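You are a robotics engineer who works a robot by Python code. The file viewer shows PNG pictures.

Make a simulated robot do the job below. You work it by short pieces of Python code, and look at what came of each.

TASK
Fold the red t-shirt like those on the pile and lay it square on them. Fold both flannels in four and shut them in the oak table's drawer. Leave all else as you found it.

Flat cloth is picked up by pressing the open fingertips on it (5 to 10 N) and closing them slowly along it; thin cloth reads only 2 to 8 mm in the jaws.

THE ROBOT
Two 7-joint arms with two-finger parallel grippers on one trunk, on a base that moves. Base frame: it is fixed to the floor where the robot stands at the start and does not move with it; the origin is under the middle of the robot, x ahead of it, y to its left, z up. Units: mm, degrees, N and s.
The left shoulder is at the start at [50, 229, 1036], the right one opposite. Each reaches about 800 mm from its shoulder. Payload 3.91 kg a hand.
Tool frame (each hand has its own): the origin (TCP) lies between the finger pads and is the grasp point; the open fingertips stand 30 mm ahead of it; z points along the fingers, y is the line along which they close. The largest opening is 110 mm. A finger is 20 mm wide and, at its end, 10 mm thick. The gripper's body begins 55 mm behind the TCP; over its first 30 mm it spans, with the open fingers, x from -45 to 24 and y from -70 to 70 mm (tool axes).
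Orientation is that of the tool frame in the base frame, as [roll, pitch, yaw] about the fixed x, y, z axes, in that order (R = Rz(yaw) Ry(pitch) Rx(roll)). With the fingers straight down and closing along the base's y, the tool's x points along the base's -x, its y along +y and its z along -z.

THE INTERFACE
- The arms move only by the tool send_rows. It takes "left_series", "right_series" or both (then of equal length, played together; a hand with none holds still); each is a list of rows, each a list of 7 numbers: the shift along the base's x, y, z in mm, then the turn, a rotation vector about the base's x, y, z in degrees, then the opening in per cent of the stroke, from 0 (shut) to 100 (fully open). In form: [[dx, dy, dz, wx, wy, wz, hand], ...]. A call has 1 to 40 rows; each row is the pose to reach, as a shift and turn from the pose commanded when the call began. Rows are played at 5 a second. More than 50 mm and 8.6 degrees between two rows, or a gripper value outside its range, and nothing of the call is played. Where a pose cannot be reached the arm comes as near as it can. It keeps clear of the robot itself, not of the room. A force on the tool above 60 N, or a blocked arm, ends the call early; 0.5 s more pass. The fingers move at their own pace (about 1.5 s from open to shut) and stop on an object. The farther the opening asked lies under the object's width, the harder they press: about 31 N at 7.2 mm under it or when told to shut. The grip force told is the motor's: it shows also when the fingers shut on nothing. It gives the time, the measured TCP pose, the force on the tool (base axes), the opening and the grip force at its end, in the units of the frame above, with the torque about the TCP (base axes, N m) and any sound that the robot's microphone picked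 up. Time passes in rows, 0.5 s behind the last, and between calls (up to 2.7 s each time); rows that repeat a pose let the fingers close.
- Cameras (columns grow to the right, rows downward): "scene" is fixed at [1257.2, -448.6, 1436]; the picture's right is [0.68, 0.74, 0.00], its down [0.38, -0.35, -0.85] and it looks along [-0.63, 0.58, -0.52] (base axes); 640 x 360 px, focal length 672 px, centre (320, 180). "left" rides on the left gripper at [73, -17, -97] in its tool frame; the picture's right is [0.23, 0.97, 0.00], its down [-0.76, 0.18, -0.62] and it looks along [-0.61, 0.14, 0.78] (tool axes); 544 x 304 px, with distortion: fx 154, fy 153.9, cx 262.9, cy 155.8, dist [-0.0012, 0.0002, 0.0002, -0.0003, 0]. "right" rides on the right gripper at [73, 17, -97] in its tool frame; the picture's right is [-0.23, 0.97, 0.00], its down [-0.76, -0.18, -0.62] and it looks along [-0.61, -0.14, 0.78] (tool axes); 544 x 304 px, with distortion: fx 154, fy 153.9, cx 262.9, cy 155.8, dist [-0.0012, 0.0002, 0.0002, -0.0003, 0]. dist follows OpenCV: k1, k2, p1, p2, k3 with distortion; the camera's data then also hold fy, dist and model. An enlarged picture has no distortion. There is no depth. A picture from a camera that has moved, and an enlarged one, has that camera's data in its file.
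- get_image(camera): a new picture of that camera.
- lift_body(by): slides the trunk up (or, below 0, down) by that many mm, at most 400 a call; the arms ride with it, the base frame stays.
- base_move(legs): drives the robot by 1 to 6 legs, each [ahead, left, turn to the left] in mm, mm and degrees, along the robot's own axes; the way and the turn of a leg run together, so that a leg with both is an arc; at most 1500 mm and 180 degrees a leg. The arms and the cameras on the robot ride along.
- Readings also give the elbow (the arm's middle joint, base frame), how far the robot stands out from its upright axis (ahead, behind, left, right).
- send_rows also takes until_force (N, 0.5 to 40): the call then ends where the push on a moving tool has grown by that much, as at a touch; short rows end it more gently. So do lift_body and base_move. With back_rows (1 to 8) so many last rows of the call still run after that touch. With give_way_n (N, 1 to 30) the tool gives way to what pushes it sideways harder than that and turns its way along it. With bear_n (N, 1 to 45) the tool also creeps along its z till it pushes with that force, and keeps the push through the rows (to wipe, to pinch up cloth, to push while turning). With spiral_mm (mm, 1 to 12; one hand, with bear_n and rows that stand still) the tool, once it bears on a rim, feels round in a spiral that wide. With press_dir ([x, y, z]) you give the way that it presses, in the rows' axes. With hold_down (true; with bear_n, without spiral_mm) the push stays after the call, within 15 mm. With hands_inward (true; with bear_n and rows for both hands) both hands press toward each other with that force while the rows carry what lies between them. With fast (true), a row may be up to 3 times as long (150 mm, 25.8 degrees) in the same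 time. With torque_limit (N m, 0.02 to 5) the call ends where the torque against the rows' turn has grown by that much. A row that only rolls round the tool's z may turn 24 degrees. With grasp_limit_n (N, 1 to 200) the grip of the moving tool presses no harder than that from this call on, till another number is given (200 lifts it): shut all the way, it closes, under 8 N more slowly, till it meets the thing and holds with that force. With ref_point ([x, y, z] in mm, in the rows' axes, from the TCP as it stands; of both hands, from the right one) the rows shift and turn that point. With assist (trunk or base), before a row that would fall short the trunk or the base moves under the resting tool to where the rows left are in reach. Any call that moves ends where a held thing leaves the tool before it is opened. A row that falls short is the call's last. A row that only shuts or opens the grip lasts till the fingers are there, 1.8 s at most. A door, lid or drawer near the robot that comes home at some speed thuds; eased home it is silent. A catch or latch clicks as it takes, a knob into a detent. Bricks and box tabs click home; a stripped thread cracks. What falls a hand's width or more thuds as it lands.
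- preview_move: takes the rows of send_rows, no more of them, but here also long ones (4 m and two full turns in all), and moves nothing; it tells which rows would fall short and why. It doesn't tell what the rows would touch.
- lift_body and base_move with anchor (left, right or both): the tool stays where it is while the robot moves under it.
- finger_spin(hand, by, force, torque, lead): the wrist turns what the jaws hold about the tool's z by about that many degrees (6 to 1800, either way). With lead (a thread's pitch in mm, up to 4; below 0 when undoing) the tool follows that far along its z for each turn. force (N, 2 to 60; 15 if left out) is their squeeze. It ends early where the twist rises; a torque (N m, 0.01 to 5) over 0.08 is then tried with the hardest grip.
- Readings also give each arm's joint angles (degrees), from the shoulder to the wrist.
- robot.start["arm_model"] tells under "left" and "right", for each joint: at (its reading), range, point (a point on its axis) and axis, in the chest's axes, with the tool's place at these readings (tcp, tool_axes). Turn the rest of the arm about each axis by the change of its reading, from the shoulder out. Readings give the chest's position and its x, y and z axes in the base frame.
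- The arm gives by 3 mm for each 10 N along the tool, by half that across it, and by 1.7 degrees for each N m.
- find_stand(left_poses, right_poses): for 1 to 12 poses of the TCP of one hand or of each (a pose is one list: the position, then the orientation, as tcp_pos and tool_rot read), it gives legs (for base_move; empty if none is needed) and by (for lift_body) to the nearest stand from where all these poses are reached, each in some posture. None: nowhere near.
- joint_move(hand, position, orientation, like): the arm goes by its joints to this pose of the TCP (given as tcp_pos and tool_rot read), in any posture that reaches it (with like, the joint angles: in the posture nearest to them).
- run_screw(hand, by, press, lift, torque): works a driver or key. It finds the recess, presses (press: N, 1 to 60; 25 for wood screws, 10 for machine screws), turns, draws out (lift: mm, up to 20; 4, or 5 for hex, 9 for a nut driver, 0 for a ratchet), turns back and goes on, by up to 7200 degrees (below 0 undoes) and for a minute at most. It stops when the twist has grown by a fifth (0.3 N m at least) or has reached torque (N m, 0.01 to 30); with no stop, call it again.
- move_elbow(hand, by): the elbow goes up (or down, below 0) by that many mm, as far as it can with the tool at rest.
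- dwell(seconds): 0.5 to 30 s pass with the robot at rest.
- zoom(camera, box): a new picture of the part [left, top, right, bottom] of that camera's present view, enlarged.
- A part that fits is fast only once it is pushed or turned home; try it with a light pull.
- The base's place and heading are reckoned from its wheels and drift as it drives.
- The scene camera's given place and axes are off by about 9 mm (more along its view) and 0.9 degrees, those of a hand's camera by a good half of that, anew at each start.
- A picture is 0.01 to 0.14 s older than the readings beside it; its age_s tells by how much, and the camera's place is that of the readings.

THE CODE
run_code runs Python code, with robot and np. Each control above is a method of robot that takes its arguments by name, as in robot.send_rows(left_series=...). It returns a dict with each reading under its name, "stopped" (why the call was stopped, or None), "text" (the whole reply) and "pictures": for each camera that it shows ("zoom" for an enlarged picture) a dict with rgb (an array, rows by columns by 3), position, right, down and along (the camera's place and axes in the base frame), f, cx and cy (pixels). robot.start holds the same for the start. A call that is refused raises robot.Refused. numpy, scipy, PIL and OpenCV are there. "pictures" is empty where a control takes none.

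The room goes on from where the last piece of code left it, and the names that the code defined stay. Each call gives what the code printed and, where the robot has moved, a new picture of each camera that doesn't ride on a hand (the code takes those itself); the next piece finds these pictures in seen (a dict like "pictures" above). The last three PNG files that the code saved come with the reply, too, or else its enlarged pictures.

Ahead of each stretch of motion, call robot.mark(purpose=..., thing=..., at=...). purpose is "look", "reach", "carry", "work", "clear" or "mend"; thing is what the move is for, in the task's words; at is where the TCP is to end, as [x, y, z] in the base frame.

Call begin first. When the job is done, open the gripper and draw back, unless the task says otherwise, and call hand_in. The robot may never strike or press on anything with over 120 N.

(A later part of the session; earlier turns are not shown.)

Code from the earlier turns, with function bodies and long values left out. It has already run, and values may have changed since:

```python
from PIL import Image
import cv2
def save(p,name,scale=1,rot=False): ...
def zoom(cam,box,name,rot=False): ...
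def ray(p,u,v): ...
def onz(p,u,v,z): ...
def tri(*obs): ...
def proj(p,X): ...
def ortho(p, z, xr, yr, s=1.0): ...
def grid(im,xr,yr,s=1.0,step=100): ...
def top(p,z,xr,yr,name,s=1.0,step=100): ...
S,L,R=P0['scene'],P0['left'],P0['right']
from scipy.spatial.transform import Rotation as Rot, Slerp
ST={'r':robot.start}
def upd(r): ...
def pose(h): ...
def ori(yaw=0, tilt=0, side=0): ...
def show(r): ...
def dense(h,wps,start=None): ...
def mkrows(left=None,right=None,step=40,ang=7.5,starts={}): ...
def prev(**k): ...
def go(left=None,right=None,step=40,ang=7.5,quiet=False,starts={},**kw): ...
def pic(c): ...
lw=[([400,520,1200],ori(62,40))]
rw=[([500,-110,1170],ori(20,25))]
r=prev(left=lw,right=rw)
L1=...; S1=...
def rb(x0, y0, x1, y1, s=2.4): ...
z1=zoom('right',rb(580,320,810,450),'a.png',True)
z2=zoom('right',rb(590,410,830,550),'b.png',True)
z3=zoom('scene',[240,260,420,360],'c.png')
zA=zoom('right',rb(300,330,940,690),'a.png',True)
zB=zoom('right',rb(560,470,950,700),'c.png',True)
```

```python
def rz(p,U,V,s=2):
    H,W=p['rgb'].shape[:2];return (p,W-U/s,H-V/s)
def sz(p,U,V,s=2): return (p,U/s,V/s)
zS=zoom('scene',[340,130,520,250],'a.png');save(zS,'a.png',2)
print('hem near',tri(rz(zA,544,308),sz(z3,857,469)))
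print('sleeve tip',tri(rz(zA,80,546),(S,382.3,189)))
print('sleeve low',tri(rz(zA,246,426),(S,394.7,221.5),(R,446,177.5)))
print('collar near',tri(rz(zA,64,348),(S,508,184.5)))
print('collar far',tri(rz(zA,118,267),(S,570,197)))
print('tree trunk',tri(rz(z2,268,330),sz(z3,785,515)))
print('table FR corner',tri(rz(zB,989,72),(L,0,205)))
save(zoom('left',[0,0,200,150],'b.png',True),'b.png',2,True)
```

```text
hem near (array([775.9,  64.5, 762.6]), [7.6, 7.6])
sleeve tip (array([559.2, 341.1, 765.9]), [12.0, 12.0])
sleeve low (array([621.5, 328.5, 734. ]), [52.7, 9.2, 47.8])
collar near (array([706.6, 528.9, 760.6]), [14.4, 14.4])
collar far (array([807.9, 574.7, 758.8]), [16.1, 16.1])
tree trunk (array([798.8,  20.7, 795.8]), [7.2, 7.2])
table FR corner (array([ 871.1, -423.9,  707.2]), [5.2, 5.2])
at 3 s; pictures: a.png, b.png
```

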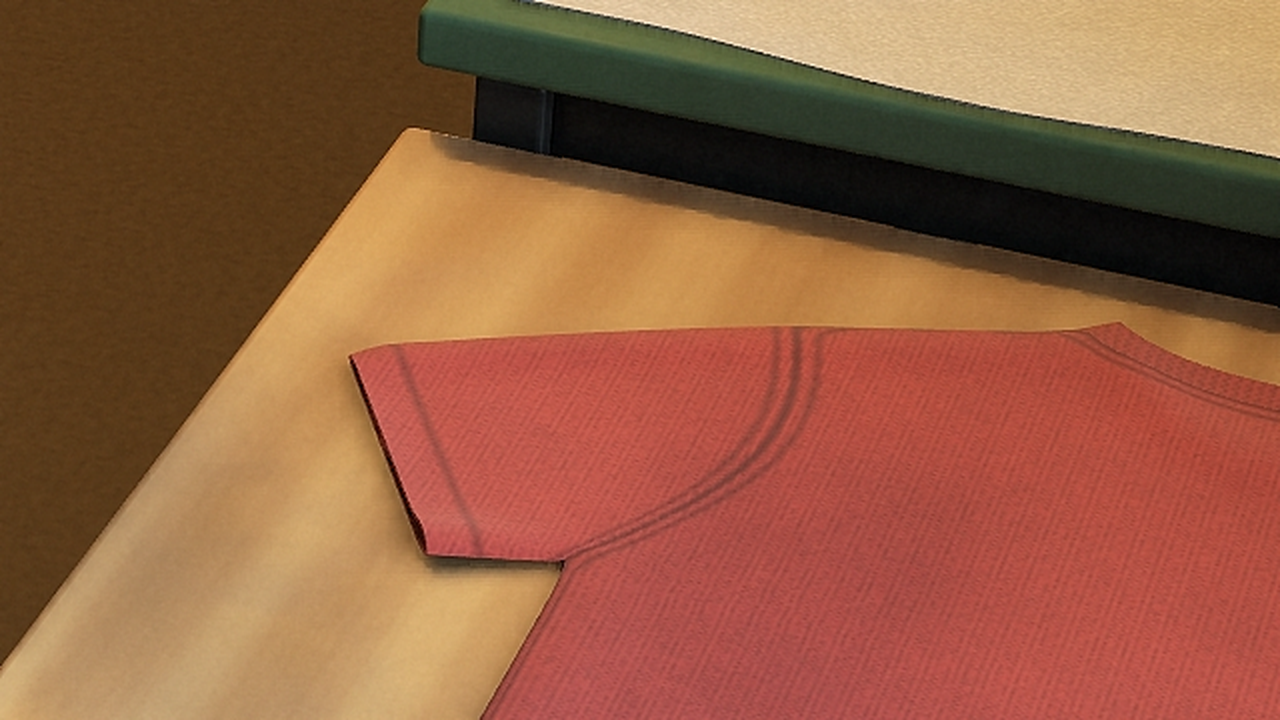

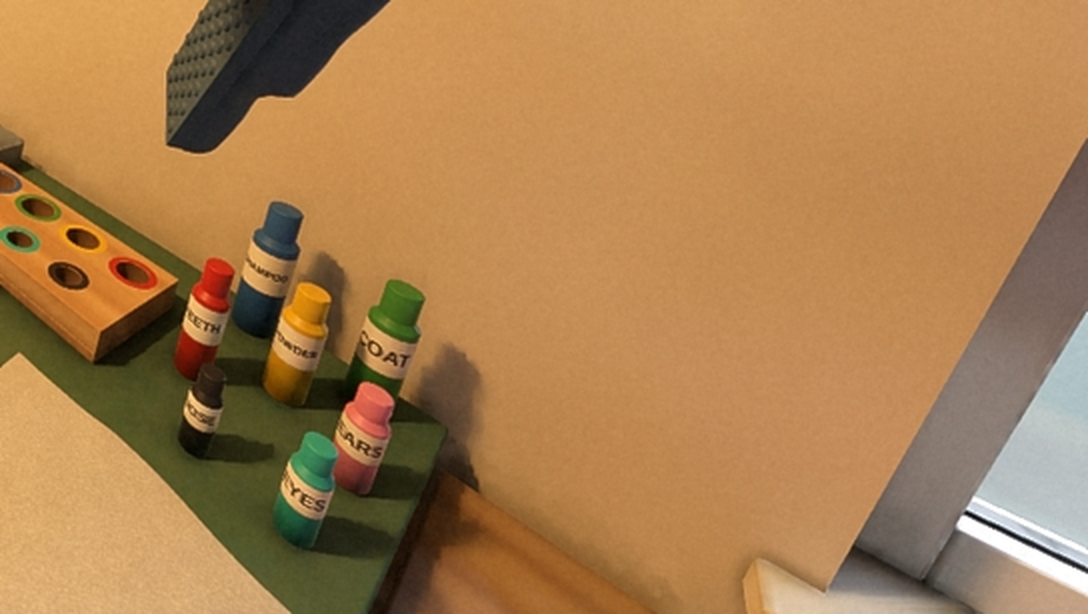

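```python
TH=22.7
def RT(): return Rot.from_euler('z',TH,degrees=True)
OFF=np.zeros(3)
def W(u,v,z): return RT().apply([u,v,z])+OFF
def T(X): return RT().inv().apply(np.array(X,float)-OFF)
def camT(p):
    q=dict(p);q['position']=T(p['position'])
    for k in('right','down','along'): q[k]=RT().inv().apply(np.array(p[k],float))
    return q
def ortho(p,z,xr,yr,s=1.0):
    xs=xr[1]-(np.arange(int((xr[1]-xr[0])*s))+.5)/s;ys=yr[1]-(np.arange(int((yr[1]-yr[0])*s))+.5)/s
    Y,X=np.meshgrid(ys,xs);uv=proj(p,np.c_[X.ravel(),Y.ravel(),np.full(X.size,z)])-.5
    uv=np.clip(uv,-1e4,1e4)
    return cv2.remap(p['rgb'],uv[:,0].reshape(X.shape).astype(np.float32),uv[:,1].reshape(X.shape).astype(np.float32),cv2.INTER_CUBIC)
def topT(p,z,ur,vr,name,s=1.0,step=50): return top(camT(p),z,ur,vr,name,s,step)
topT(zA,755,(550,1300),(-750,350),'a.png',1.2)
topT(S1,755,(550,1300),(-750,350),'b.png',1.2)
topT(z2,795,(630,950),(-560,-220),'c.png',3)
```

```text
at 3 s; pictures: a.png, b.png, c.png
```

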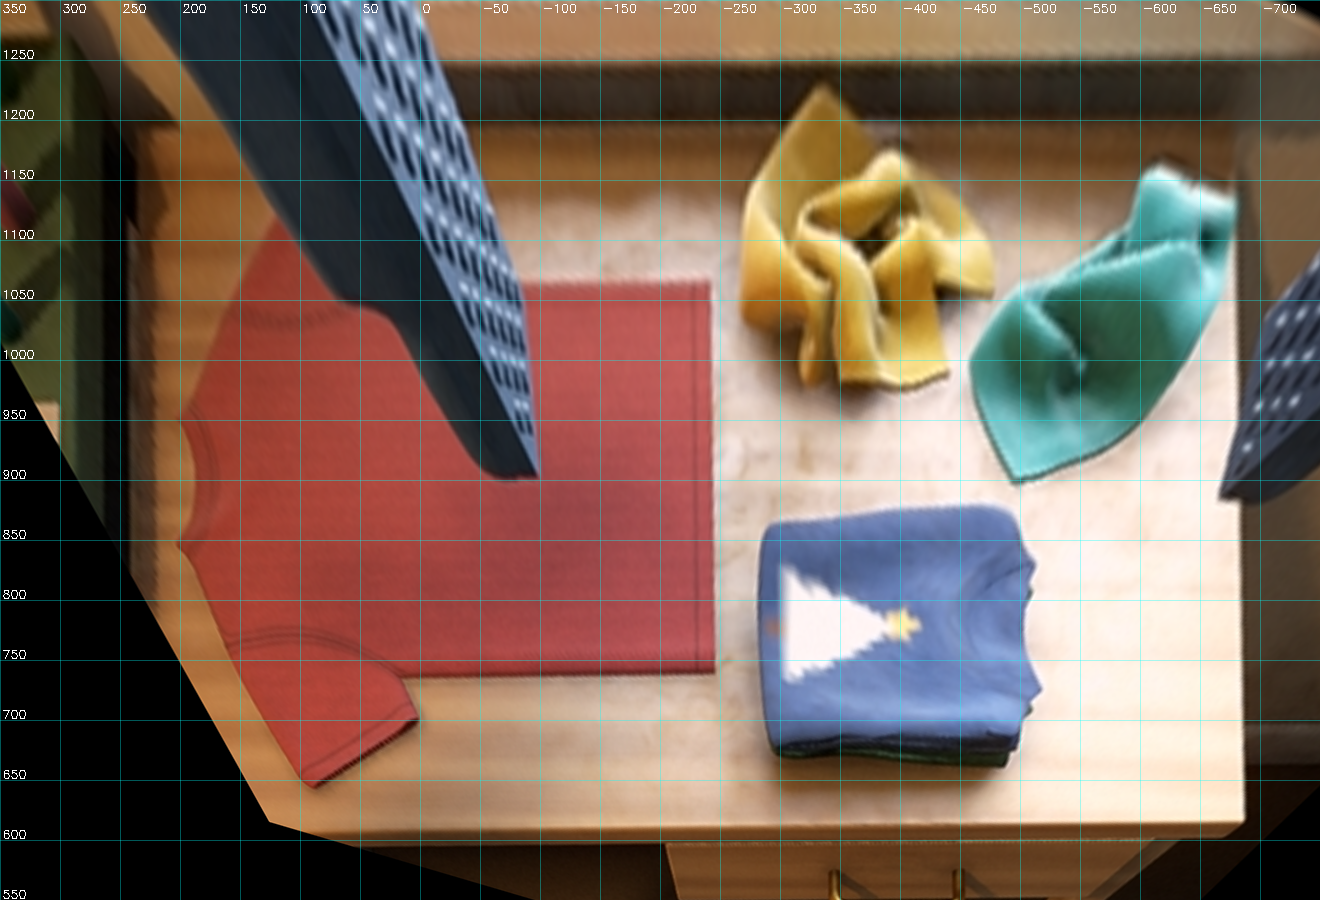

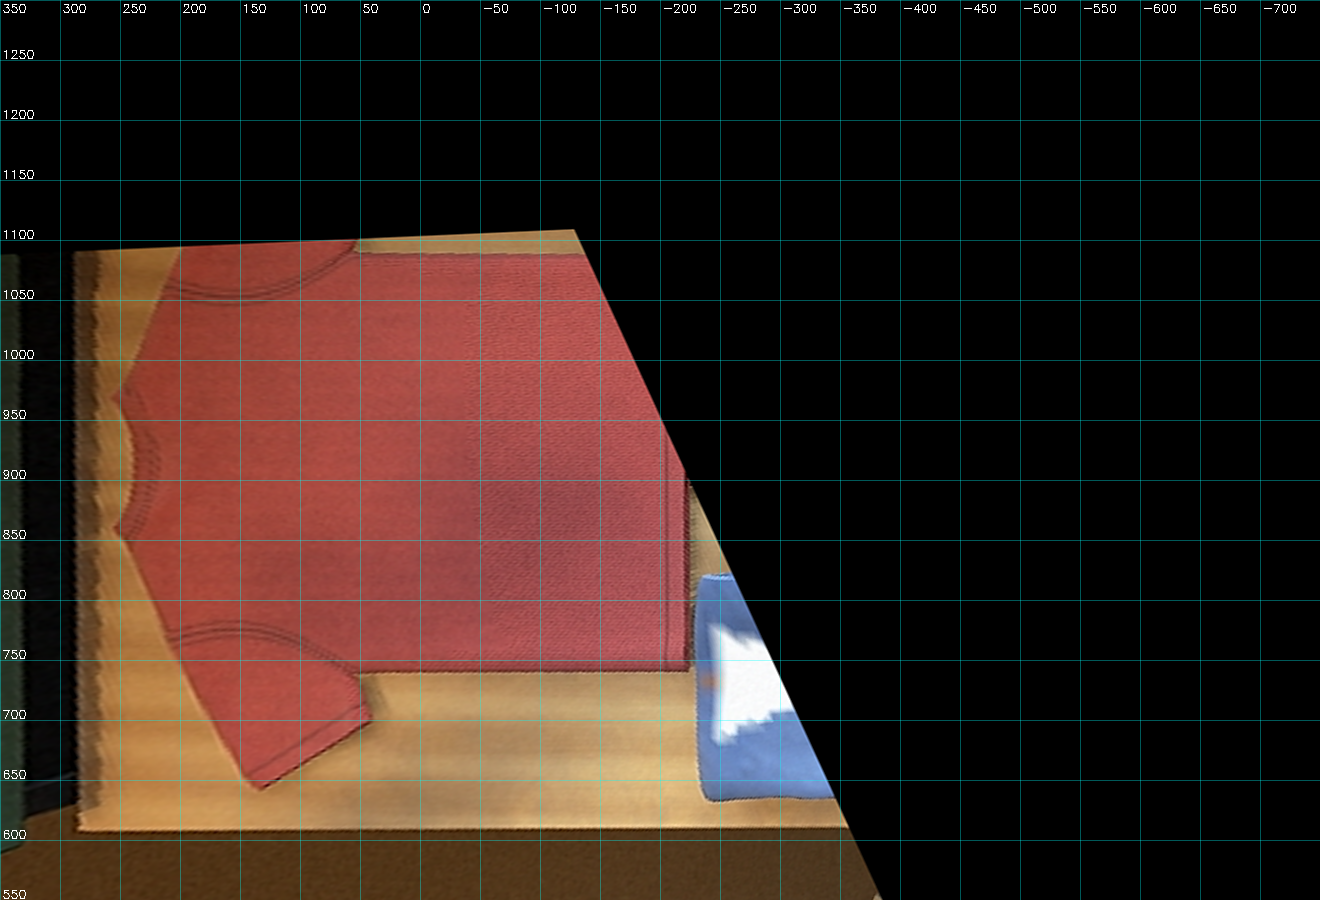

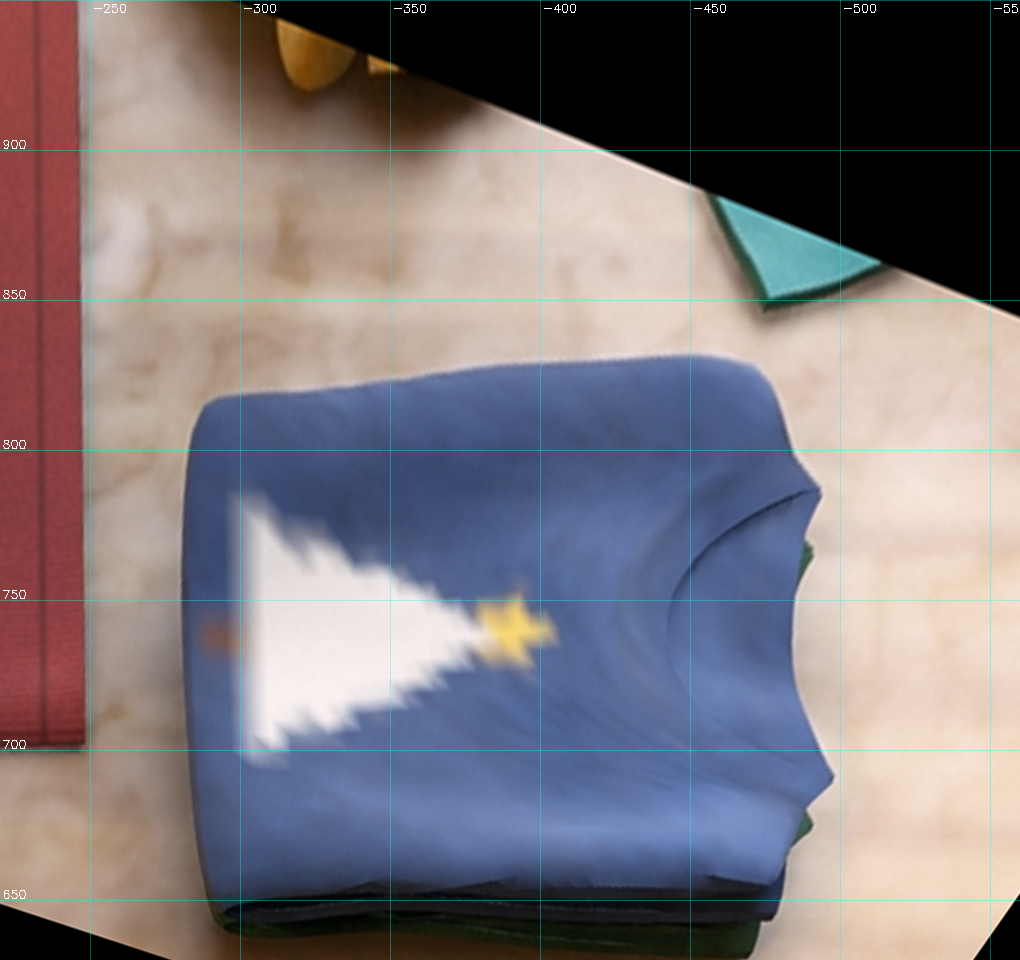

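```python
def ony(p,u,v,y):
    o,d=ray(p,u,v); return o+d*(y-o[1])/d[1]
im=cv2.resize(S1['rgb'][:, :320],None,fx=3,fy=3,interpolation=cv2.INTER_CUBIC)
for y,col in ((0,(255,255,0)),):
  for x in range(-100,401,50):
    for z in range(100,1101,100):
        u,v=proj(S1,[x,y,z])[0]*3
        cv2.circle(im,(int(u),int(v)),3,col,-1)
        if x in(0,200): cv2.putText(im,f'{x},{z}',(int(u)+3,int(v)),0,.4,col,1)
Image.fromarray(im).save('a.png')
print('knee L',tri((S,222,275),(R,330,10)),'knee R',tri((S,105,335),(R,225,35)))
```

```text
knee L (array([214.2, 187. , 441.5]), [15.6, 15.6]) knee R (array([ 202.9, -101. ,  446.2]), [16.2, 16.2])
at 3 s; pictures: a.png
```

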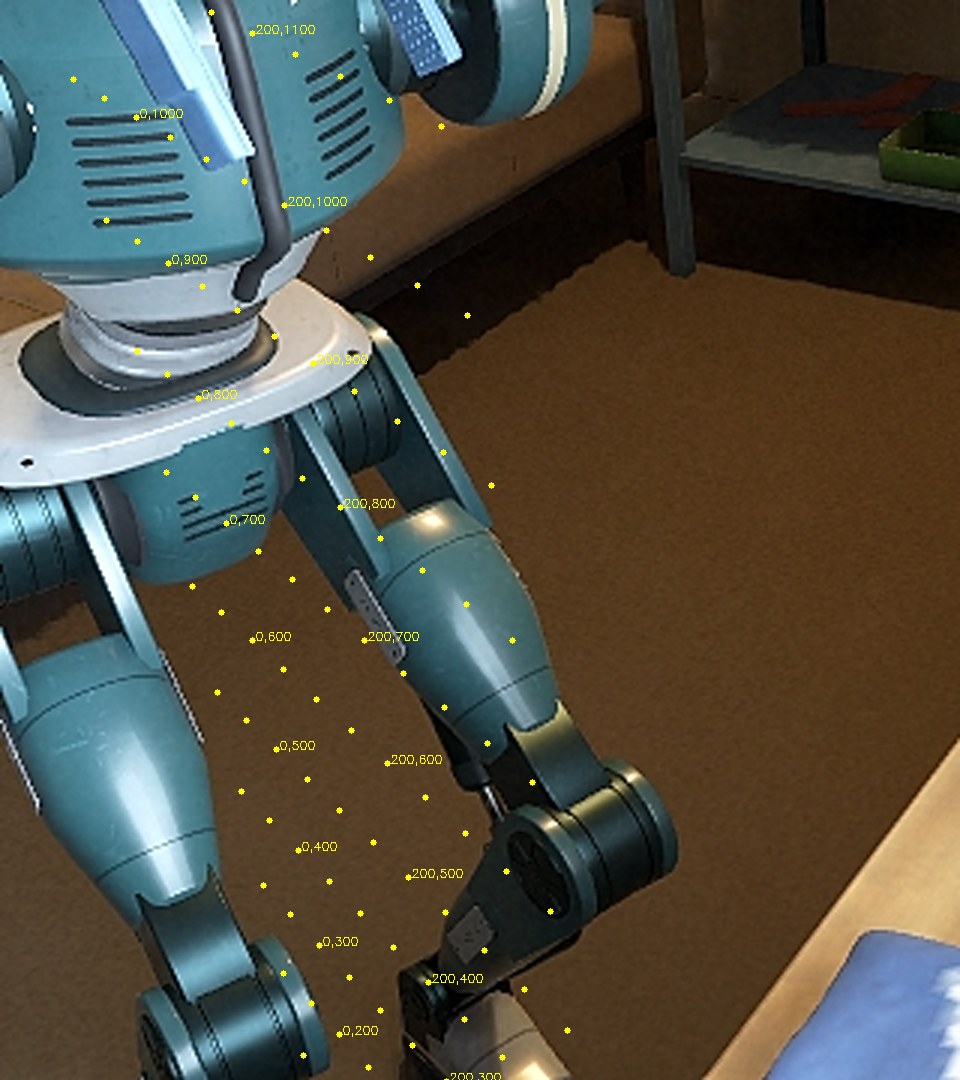

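```python
from scipy.optimize import least_squares
AM=robot.start['arm_model']
def rotm(a,t):
    K=np.array([[0,-a[2],a[1]],[a[2],0,-a[0]],[-a[1],a[0],0]]);return np.eye(3)+np.sin(t)*K+(1-np.cos(t))*K@K
def fk(h,q):
    m=AM[h];Rm=np.eye(3);t=np.zeros(3);pts=[]
    for a,p,q0,qi in zip(m['axis'],m['point'],m['at'],q):
        a=np.array(a);a=a/np.linalg.norm(a);p=np.array(p);pts.append(Rm@p+t)
        Ri=rotm(a,np.radians(qi-q0));t=Rm@(p-Ri@p)+t;Rm=Rm@Ri
    return Rm@np.array(m['tcp'])+t,Rm@np.array(m['tool_axes']).T,pts
def ik(h,p,Rt,q0=None,w=0.02):
    m=AM[h];lo,hi=np.array(m['range']).T;q0=np.clip(np.array(m['at'] if q0 is None else q0,float),lo+3.1,hi-3.1)
    Rm=Rt.as_matrix()
    def f(q):
        a,b,_=fk(h,q);return np.r_[a-p,300*Rot.from_matrix(b@Rm.T).as_rotvec(),w*(q-q0)]
    s=least_squares(f,q0,bounds=(lo+3,hi-3),max_nfev=60);e=f(s.x)
    return s.x,np.linalg.norm(e[:3]),np.degrees(np.linalg.norm(e[3:6])/300)
r=ST['r']
for h in('left','right'):
    a,b,pts=fk(h,r[h+'_joint angles']);print(a+r['chest position'],r[h+'_tcp_pos'],Rot.from_matrix(b).as_euler('xyz',degrees=True),r[h+'_tool_rot'])
def chk(h,stand,lst,zc=1036,q=None):
    # stand=(u,v,heading rel. table); poses in table frame
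    Rs=Rot.from_euler('z',stand[2],degrees=True)
    for p,o in lst:
        pc=Rs.inv().apply(np.array(p,float)-[stand[0],stand[1],zc]);q,e,a=ik(h,pc,Rs.inv()*ori(*o),q)
        el=Rs.apply(fk(h,q)[2][3])+[stand[0],stand[1],zc]
        print(h,p,o,'err %.0f %.1f'%(e,a),q.round(0),'elb',el.round(0))
    return q
st=(400,-70,0)
q=chk('left',st,[([690,80,785],(90,0,0)),([810,80,900],(90,0,0)),([930,80,790],(90,0,20)),([1110,80,785],(90,0,0)),([1110,80,785],(90,0,-20)),([870,80,785],(90,0,-30))])
q=chk('right',st,[([750,-225,785],(90,0,0)),([870,-225,790],(90,0,20)),([1055,-225,785],(90,0,0)),([1055,-225,785],(90,0,-20)),([930,-225,785],(90,0,-30))])
q=chk('left',st,[([690,80,785],(-90,0,0)),([810,80,900],(-90,0,0)),([930,80,790],(-90,0,-20)),([1110,80,785],(-90,0,0)),([1110,80,785],(-90,0,20)),([870,80,785],(-90,0,30))])
q=chk('right',st,[([750,-225,785],(-90,0,0)),([870,-225,790],(-90,0,-20)),([1055,-225,785],(-90,0,0)),([1055,-225,785],(-90,0,20)),([930,-225,785],(-90,0,30))])
```

```text
[ 399.95847856  519.63532291 1200.65033273] [400.2, 519.7, 1200.3] [ 179.89219122   39.99439773 -117.88304386] [179.9, 40.0, -117.8]
[ 499.94314611 -109.9203264  1170.46856706] [499.9, -110.4, 1170.2] [-179.98346256   24.88824835 -159.63155967] [-180.0, 24.8, -159.7]
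left [690, 80, 785] (90, 0, 0) err 3 0.5 [  43.   42.  -56.  137.   65. -112.  169.] elb [622. 355. 867.]
left [810, 80, 900] (90, 0, 0) err 0 0.0 [  75.   38.  -61.  112.   86. -112.  161.] elb [699. 336. 979.]
left [930, 80, 790] (90, 0, 20) err 0 0.0 [  74.   18.  -70.   57.   81. -109.  128.] elb [740. 239. 958.]
left [1110, 80, 785] (90, 0, 0) err 40 4.8 [ 83.  -3. -68.   8.  67. -81. 100.] elb [ 757.  122. 1007.]
left [1110, 80, 785] (90, 0, -20) err 0 0.0 [ 79.   4. -70.  24.  61. -69. 111.] elb [756. 161. 983.]
left [870, 80, 785] (90, 0, -30) err 0 0.0 [ 58.  42. -70. 119.  40. -88. 159.] elb [658. 354. 913.]
right [750, -225, 785] (90, 0, 0) err 27 6.4 [ 124.   24. -144.  132.  -96.   43. -169.] elb [ 698. -412. 1185.]
right [870, -225, 790] (90, 0, 20) err 111 26.3 [  92.   32. -103.  114.  -91.   83. -169.] elb [ 723. -446. 1039.]
right [1055, -225, 785] (90, 0, 0) err 100 30.4 [ 110.   15. -144.   92. -106.   35. -169.] elb [ 739. -369. 1127.]
right [1055, -225, 785] (90, 0, -20) err 55 17.3 [ 109.   16. -144.   88. -116.   34. -169.] elb [ 740. -373. 1120.]
right [930, -225, 785] (90, 0, -30) err 6 1.7 [ 117.   23. -144.  107. -119.   40. -169.] elb [ 716. -407. 1154.]
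left [690, 80, 785] (-90, 0, 0) err 0 0.0 [ 82.  49. -97. 137.  77. -85.  -1.] elb [ 667.  378. 1003.]
left [810, 80, 900] (-90, 0, 0) err 0 0.0 [ 94.  43. -85. 112.  96. -96. -20.] elb [ 691.  354. 1055.]
left [930, 80, 790] (-90, 0, -20) err 0 0.0 [  83.   20.  -89.   57.   97. -101.  -52.] elb [746. 246. 998.]
left [1110, 80, 785] (-90, 0, 0) err 40 4.8 [ 84.  -3. -86.   8.  84. -80. -79.] elb [ 757.  122. 1007.]
left [1110, 80, 785] (-90, 0, 20) err 0 0.0 [ 83.   4. -88.  24.  78. -65. -68.] elb [758. 163. 997.]
left [870, 80, 785] (-90, 0, 30) err 0 0.0 [ 72.  45. -87. 119.  45. -80. -13.] elb [674. 363. 966.]
right [750, -225, 785] (-90, 0, 0) err 0 0.0 [  76.   48.  -87.  126. -102.   89.  -12.] elb [ 668. -514.  983.]
right [870, -225, 790] (-90, 0, -20) err 0 0.0 [ 78.  30. -83.  79. -86. 102. -40.] elb [ 722. -437.  978.]
right [1055, -225, 785] (-90, 0, 0) err 1 0.1 [ 84.  -3. -88.   9. -93.  84. -79.] elb [ 757. -264. 1005.]
right [1055, -225, 785] (-90, 0, 20) err 0 0.0 [  82.   21.  -89.   59. -108.   69.  -49.] elb [ 743. -394.  995.]
right [930, -225, 785] (-90, 0, 30) err 0 0.0 [  77.   41.  -90.  105. -130.   73.  -19.] elb [ 691. -487.  982.]
at 3 s; pictures: none, as the robot has not moved
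```

```python
def leg_to(u,v,hd=0):
    x,y,h=ST['r']['robot x, y, heading'];tgt=W(u,v,0)[:2]
    d=Rot.from_euler('z',-h,degrees=True).apply([tgt[0]-x,tgt[1]-y,0])[:2];th=np.radians(TH+hd-h)
    V=np.eye(2) if abs(th)<1e-4 else np.array([[np.sin(th),-(1-np.cos(th))],[1-np.cos(th),np.sin(th)]])/th
    a=np.linalg.solve(V,d);return [float(a[0]),float(a[1]),float(np.degrees(th))]
lg=leg_to(395,-70);print(lg)
robot.mark(purpose='reach',thing='red t-shirt',at=list(map(float,W(895,-180,1170))))
r=upd(robot.base_move(legs=[lg]));show(r)
print(T([*r['robot x, y, heading'][:2],0]))
L2=pic('left');R2=pic('right');S2=pic('scene')
save(L2,'a.png',2.4,True);save(R2,'b.png',2.4,True)
topT(R2,755,(550,1300),(-750,350),'c.png',1.2)
```

```text
[402.95124534567896, 9.873564152466352, 22.8]
t 5.3 stopped: None
left [535.4, 720.2, 1199.6] [179.9, 40.1, -95.0] F [-1.0, -0.4, 0.1] w 109.9 g 0.1 q [156.2, 64.9, -116.6, 88.9, 72.2, -114.7, 64.9] el [282.1, 593.8, 1168.0]
right [873.4, 179.4, 1169.9] [-179.9, 25.0, -136.8] F [-0.4, -0.5, -0.6] w 109.9 g 0.0 q [120.2, 27.7, -75.9, 80.3, -81.9, 101.1, -143.4] el [779.1, -128.0, 1182.8]
base [370.9, 85.9, 22.9] chest [370.2, 85.3, 1035.8] out [540.0, 300.0, 570.0, 430.0]
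[375.31870641 -63.88652921   0.        ]
at 5 s; pictures: scene, a.png, b.png, c.png
```

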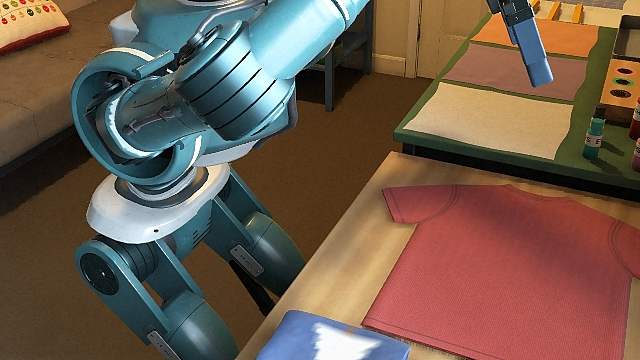

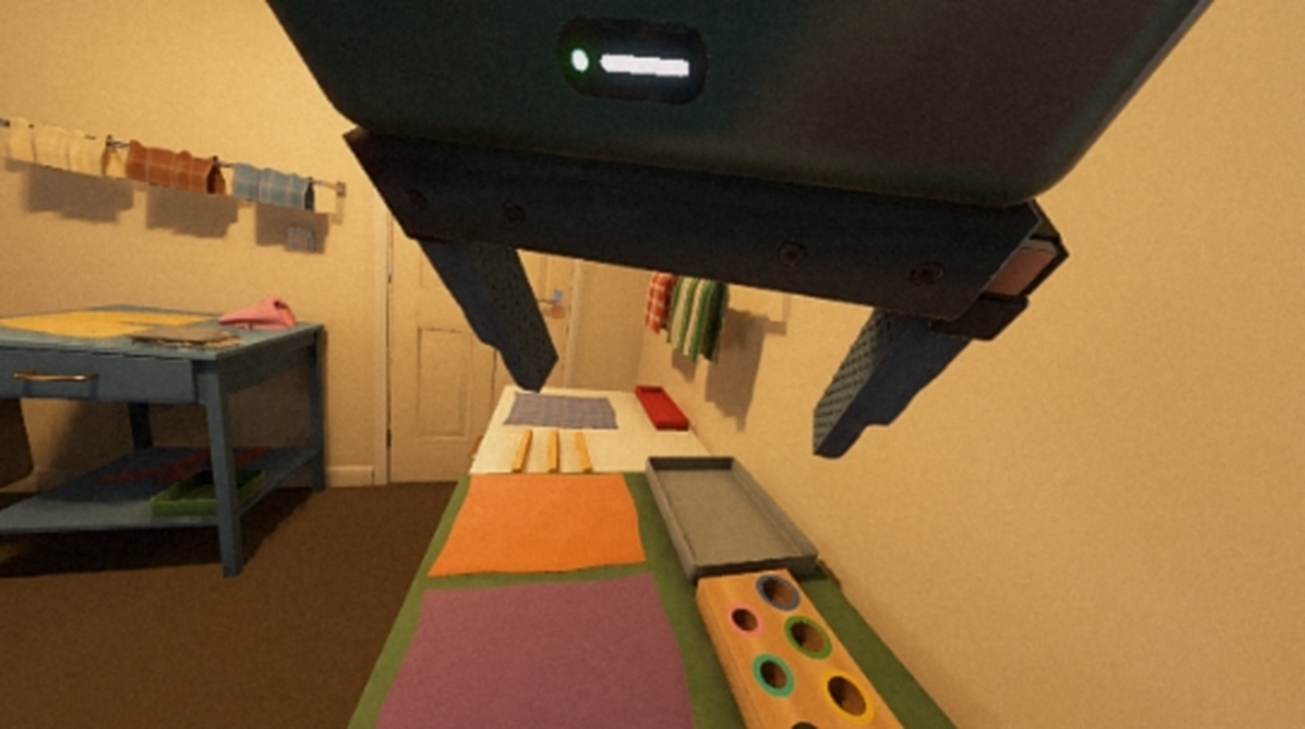

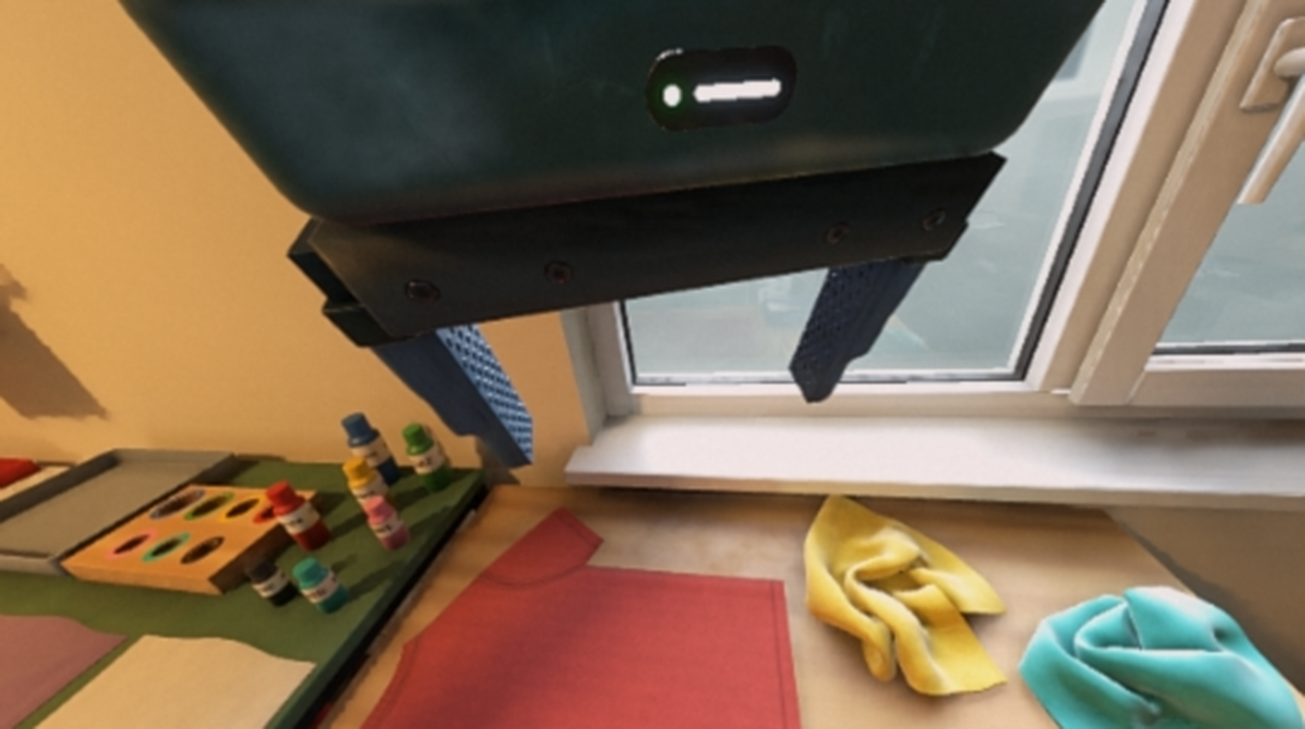

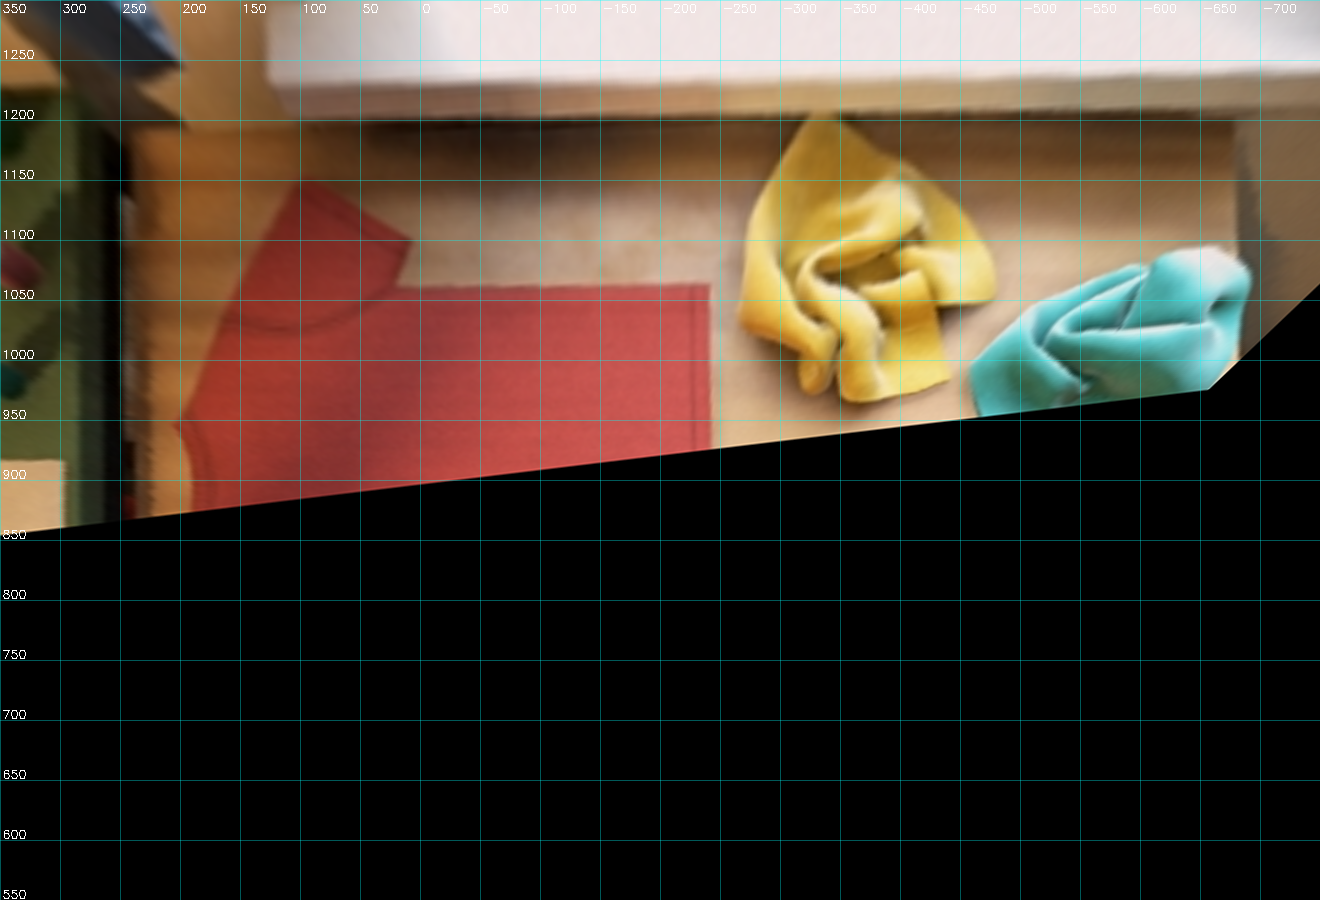

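```python
X,e=tri(rz(R2,566,468,2.4),rz(L1,1162,697,2.4));print(T(X),e)
za=zoom('left',rb(0,260,340,400),'a.png',True);save(za,'a.png',2,True)
zF=zoom('right',rb(780,470,1305,729),'b.png',True);save(zF,'b.png',2,True)
zSl=zoom('right',rb(340,440,820,729),'c.png',True);topT(zSl,755,(850,1250),(-300,300),'c.png',2)
```

```text
[1173.02394314   82.29792723  835.2       ] [10.7, 10.7]
at 5 s; pictures: a.png, b.png, c.png
```

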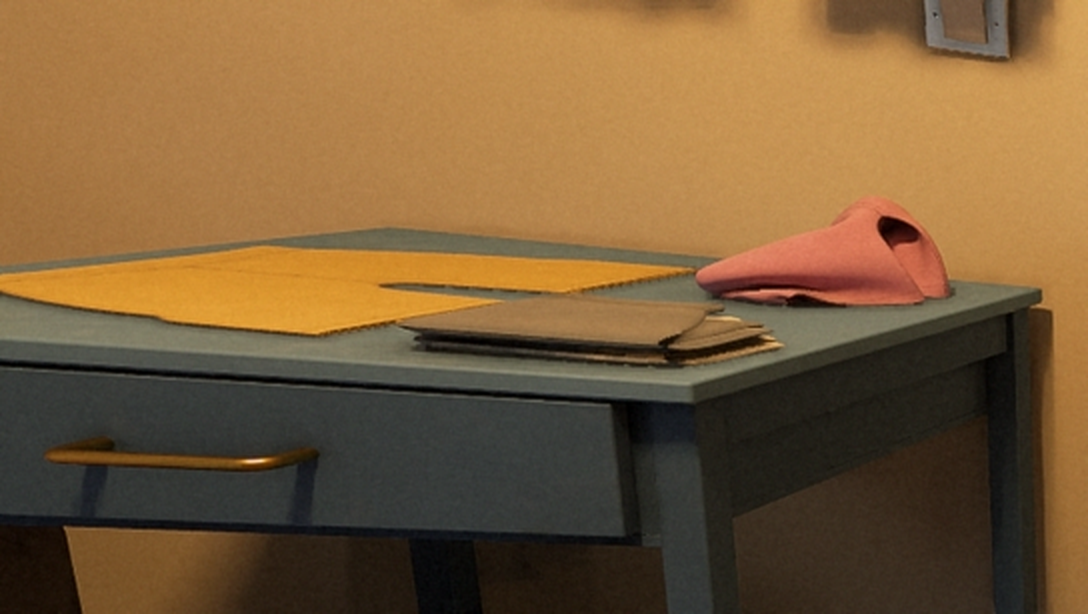

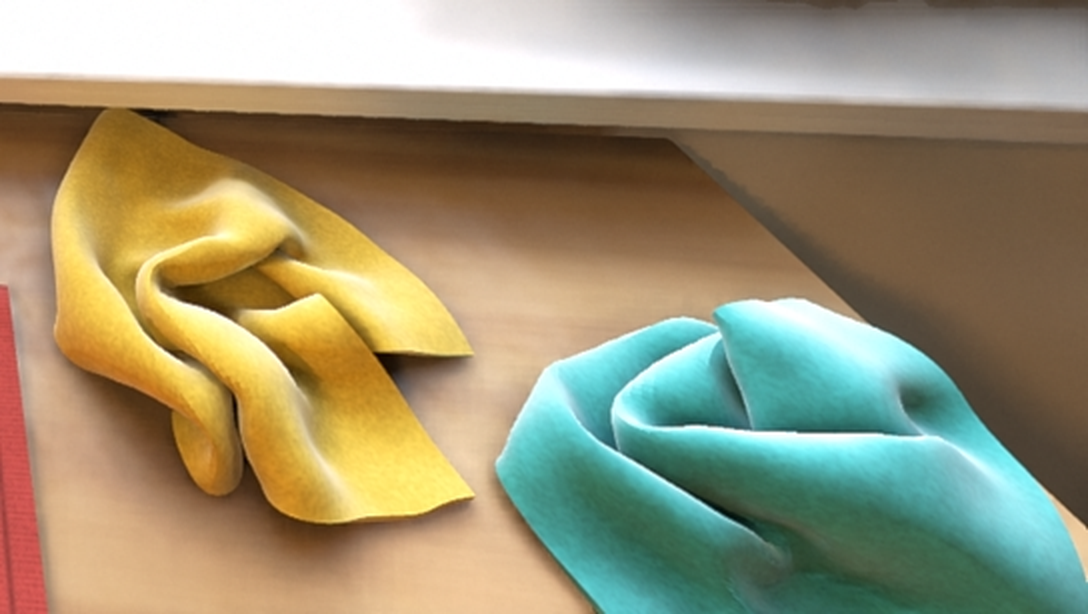

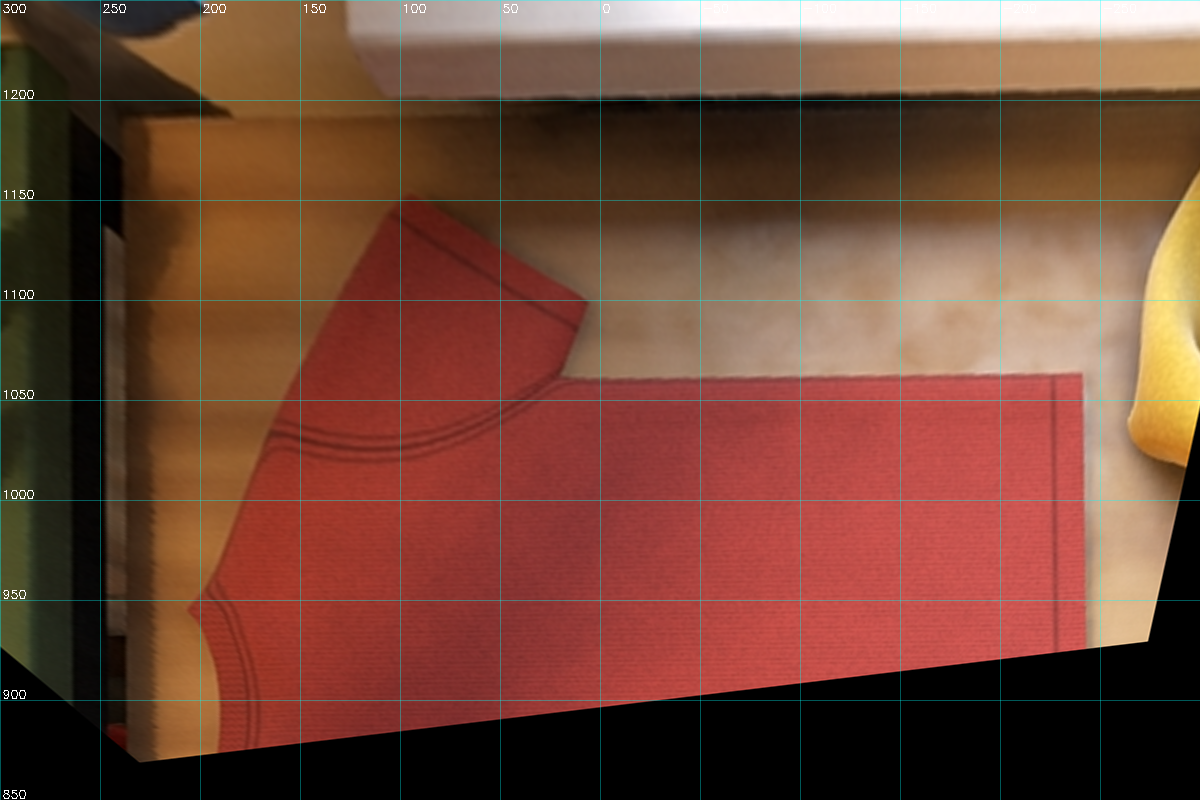

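```python
st=(375,-64,0)
q=chk('left',st,[([672,80,850],(0,10,0)),([665,80,785],(0,0,0)),([665,80,785],(0,20,0)),([810,80,920],(0,-15,0)),([955,80,800],(0,-30,0)),([955,80,800],(0,-40,0)),([1125,80,785],(0,30,0)),([1125,80,785],(0,40,0)),([1100,80,785],(0,30,0)),([990,80,900],(0,45,0)),([860,80,800],(0,48,0))])
q=chk('right',st,[([748,-220,785],(0,20,0)),([748,-220,785],(0,35,0)),([810,-220,850],(0,-10,0)),([875,-220,800],(0,-40,0)),([1055,-220,785],(0,10,0)),([1055,-220,785],(0,15,0)),([990,-220,850],(0,35,0)),([930,-220,800],(0,48,0))])
```

```text
left [672, 80, 850] (0, 10, 0) err 8 1.0 [ 89.  47. -88. 141.  81. -92.  94.] elb [ 653.  376. 1031.]
left [665, 80, 785] (0, 0, 0) err 0 0.0 [ 80.  47. -95. 137.  77. -87.  90.] elb [646. 379. 996.]
left [665, 80, 785] (0, 20, 0) err 27 2.7 [ 75.  43. -96. 141.  53. -93.  99.] elb [655. 363. 972.]
left [810, 80, 920] (0, -15, 0) err 0 0.0 [  87.   33.  -74.   93.  102. -112.   64.] elb [ 694.  320. 1027.]
left [955, 80, 800] (0, -30, 0) err 18 2.0 [  83.   -4.  -85.    8.   90. -112.   13.] elb [ 731.  124. 1002.]
left [955, 80, 800] (0, -40, 0) err 39 4.8 [  88.   -4. -144.   12.  151. -112.   12.] elb [ 733.  133. 1007.]
left [1125, 80, 785] (0, 30, 0) err 5 0.4 [  85.   -6. -143.    7.  135.  -49.   13.] elb [729. 122. 992.]
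left [1125, 80, 785] (0, 40, 0) err 15 1.2 [  82.   -7. -144.    5.  132.  -40.   16.] elb [726. 116. 977.]
left [1100, 80, 785] (0, 30, 0) err 0 0.0 [  96.    2. -144.   36.  125.  -40.   30.] elb [ 735.  164. 1052.]
left [990, 80, 900] (0, 45, 0) err 0 0.0 [ 121.   24. -135.   96.   65.  -43.   88.] elb [ 679.  279. 1174.]
left [860, 80, 800] (0, 48, 0) err 0 0.0 [ 109.   32. -134.  123.   29.  -64.  118.] elb [ 686.  317. 1110.]
right [748, -220, 785] (0, 20, 0) err 0 0.0 [  83.   49.  -99.  133. -124.   82.  -92.] elb [ 640. -515. 1005.]
right [748, -220, 785] (0, 35, 0) err 0 0.0 [  79.   50. -103.  140. -147.   85.  -83.] elb [ 635. -517.  989.]
right [810, -220, 850] (0, -10, 0) err 0 0.0 [  82.   38.  -80.  100.  -86.  101. -118.] elb [ 679. -470. 1005.]
right [875, -220, 800] (0, -40, 0) err 0 0.0 [  86.   13. -105.   42.  -61.  112. -150.] elb [ 731. -343. 1011.]
right [1055, -220, 785] (0, 10, 0) err 0 0.0 [  88.    4. -110.   24.  -76.   71. -160.] elb [ 735. -297. 1018.]
right [1055, -220, 785] (0, 15, 0) err 0 0.0 [  90.   10. -112.   38.  -80.   64. -152.] elb [ 733. -331. 1030.]
right [990, -220, 850] (0, 35, 0) err 0 0.0 [ 100.   33. -110.   89. -114.   58. -113.] elb [ 693. -444. 1077.]
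right [930, -220, 800] (0, 48, 0) err 0 0.0 [  90.   40. -111.  109. -149.   62.  -88.] elb [ 674. -478. 1030.]
at 5 s; pictures: none, as the robot has not moved
```

```python
def O(yaw=0,tilt=0,side=0): return ori(TH+yaw,tilt,side)
def tipw(u,v,z,o,g=None):
    # waypoint by the fingertip's place (30 mm ahead of the TCP), table frame
    q=O(*o);return (W(u,v,z)-q.apply([0,0,30]),q,g)
def tip(h):
    p,q=pose(h);return T(p+q.apply([0,0,30])).round(1)
def mark(purpose,thing,wp): robot.mark(purpose=purpose,thing=thing,at=[float(x) for x in wp[0]])
lw=[tipw(672,82,825,(0,0,0),36)];rw=[tipw(745,-215,825,(0,20,0),36)]
r=prev(left=lw,right=rw)
if 'every row' in r['text']:
    mark('reach','red t-shirt',lw[-1])
    go(left=lw,right=rw)
    L3=pic('left');R3=pic('right');S3=pic('scene')
    save(L3,'a.png',2.4,True);save(R3,'b.png',2.4,True)
    Image.fromarray(np.vstack([topT(L3,755,(580,950),(-350,300),'c.png',1.6),topT(R3,755,(580,950),(-550,100),'c.png',1.6)])).save('c.png')
```

```text
13 rows: every row is in reach
t 8.4 stopped: None
left [587.7, 334.9, 855.1] [179.7, -0.2, -157.0] F [0.0, 0.1, 0.1] w 40.0 g 0.0 q [120.8, 41.7, -119.6, 136.6, 100.6, -68.8, 86.9] el [448.0, 577.1, 1152.0]
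right [760.8, 85.6, 853.1] [179.8, 20.0, -157.3] F [-0.3, -0.1, -0.3] w 39.1 g 0.1 q [93.5, 49.6, -94.7, 138.1, -110.0, 86.5, -90.1] el [792.0, -226.0, 1046.9]
base [371.4, 86.1, 22.9] chest [370.3, 85.5, 1035.7] out [380.0, 300.0, 490.0, 510.0]
  > left joints allow a turn about the tool's z of: [260.0, -90.0]
  > right joints allow a turn about the tool's z of: [270.0, -80.0]
at 8 s; pictures: scene, a.png, b.png, c.png
```

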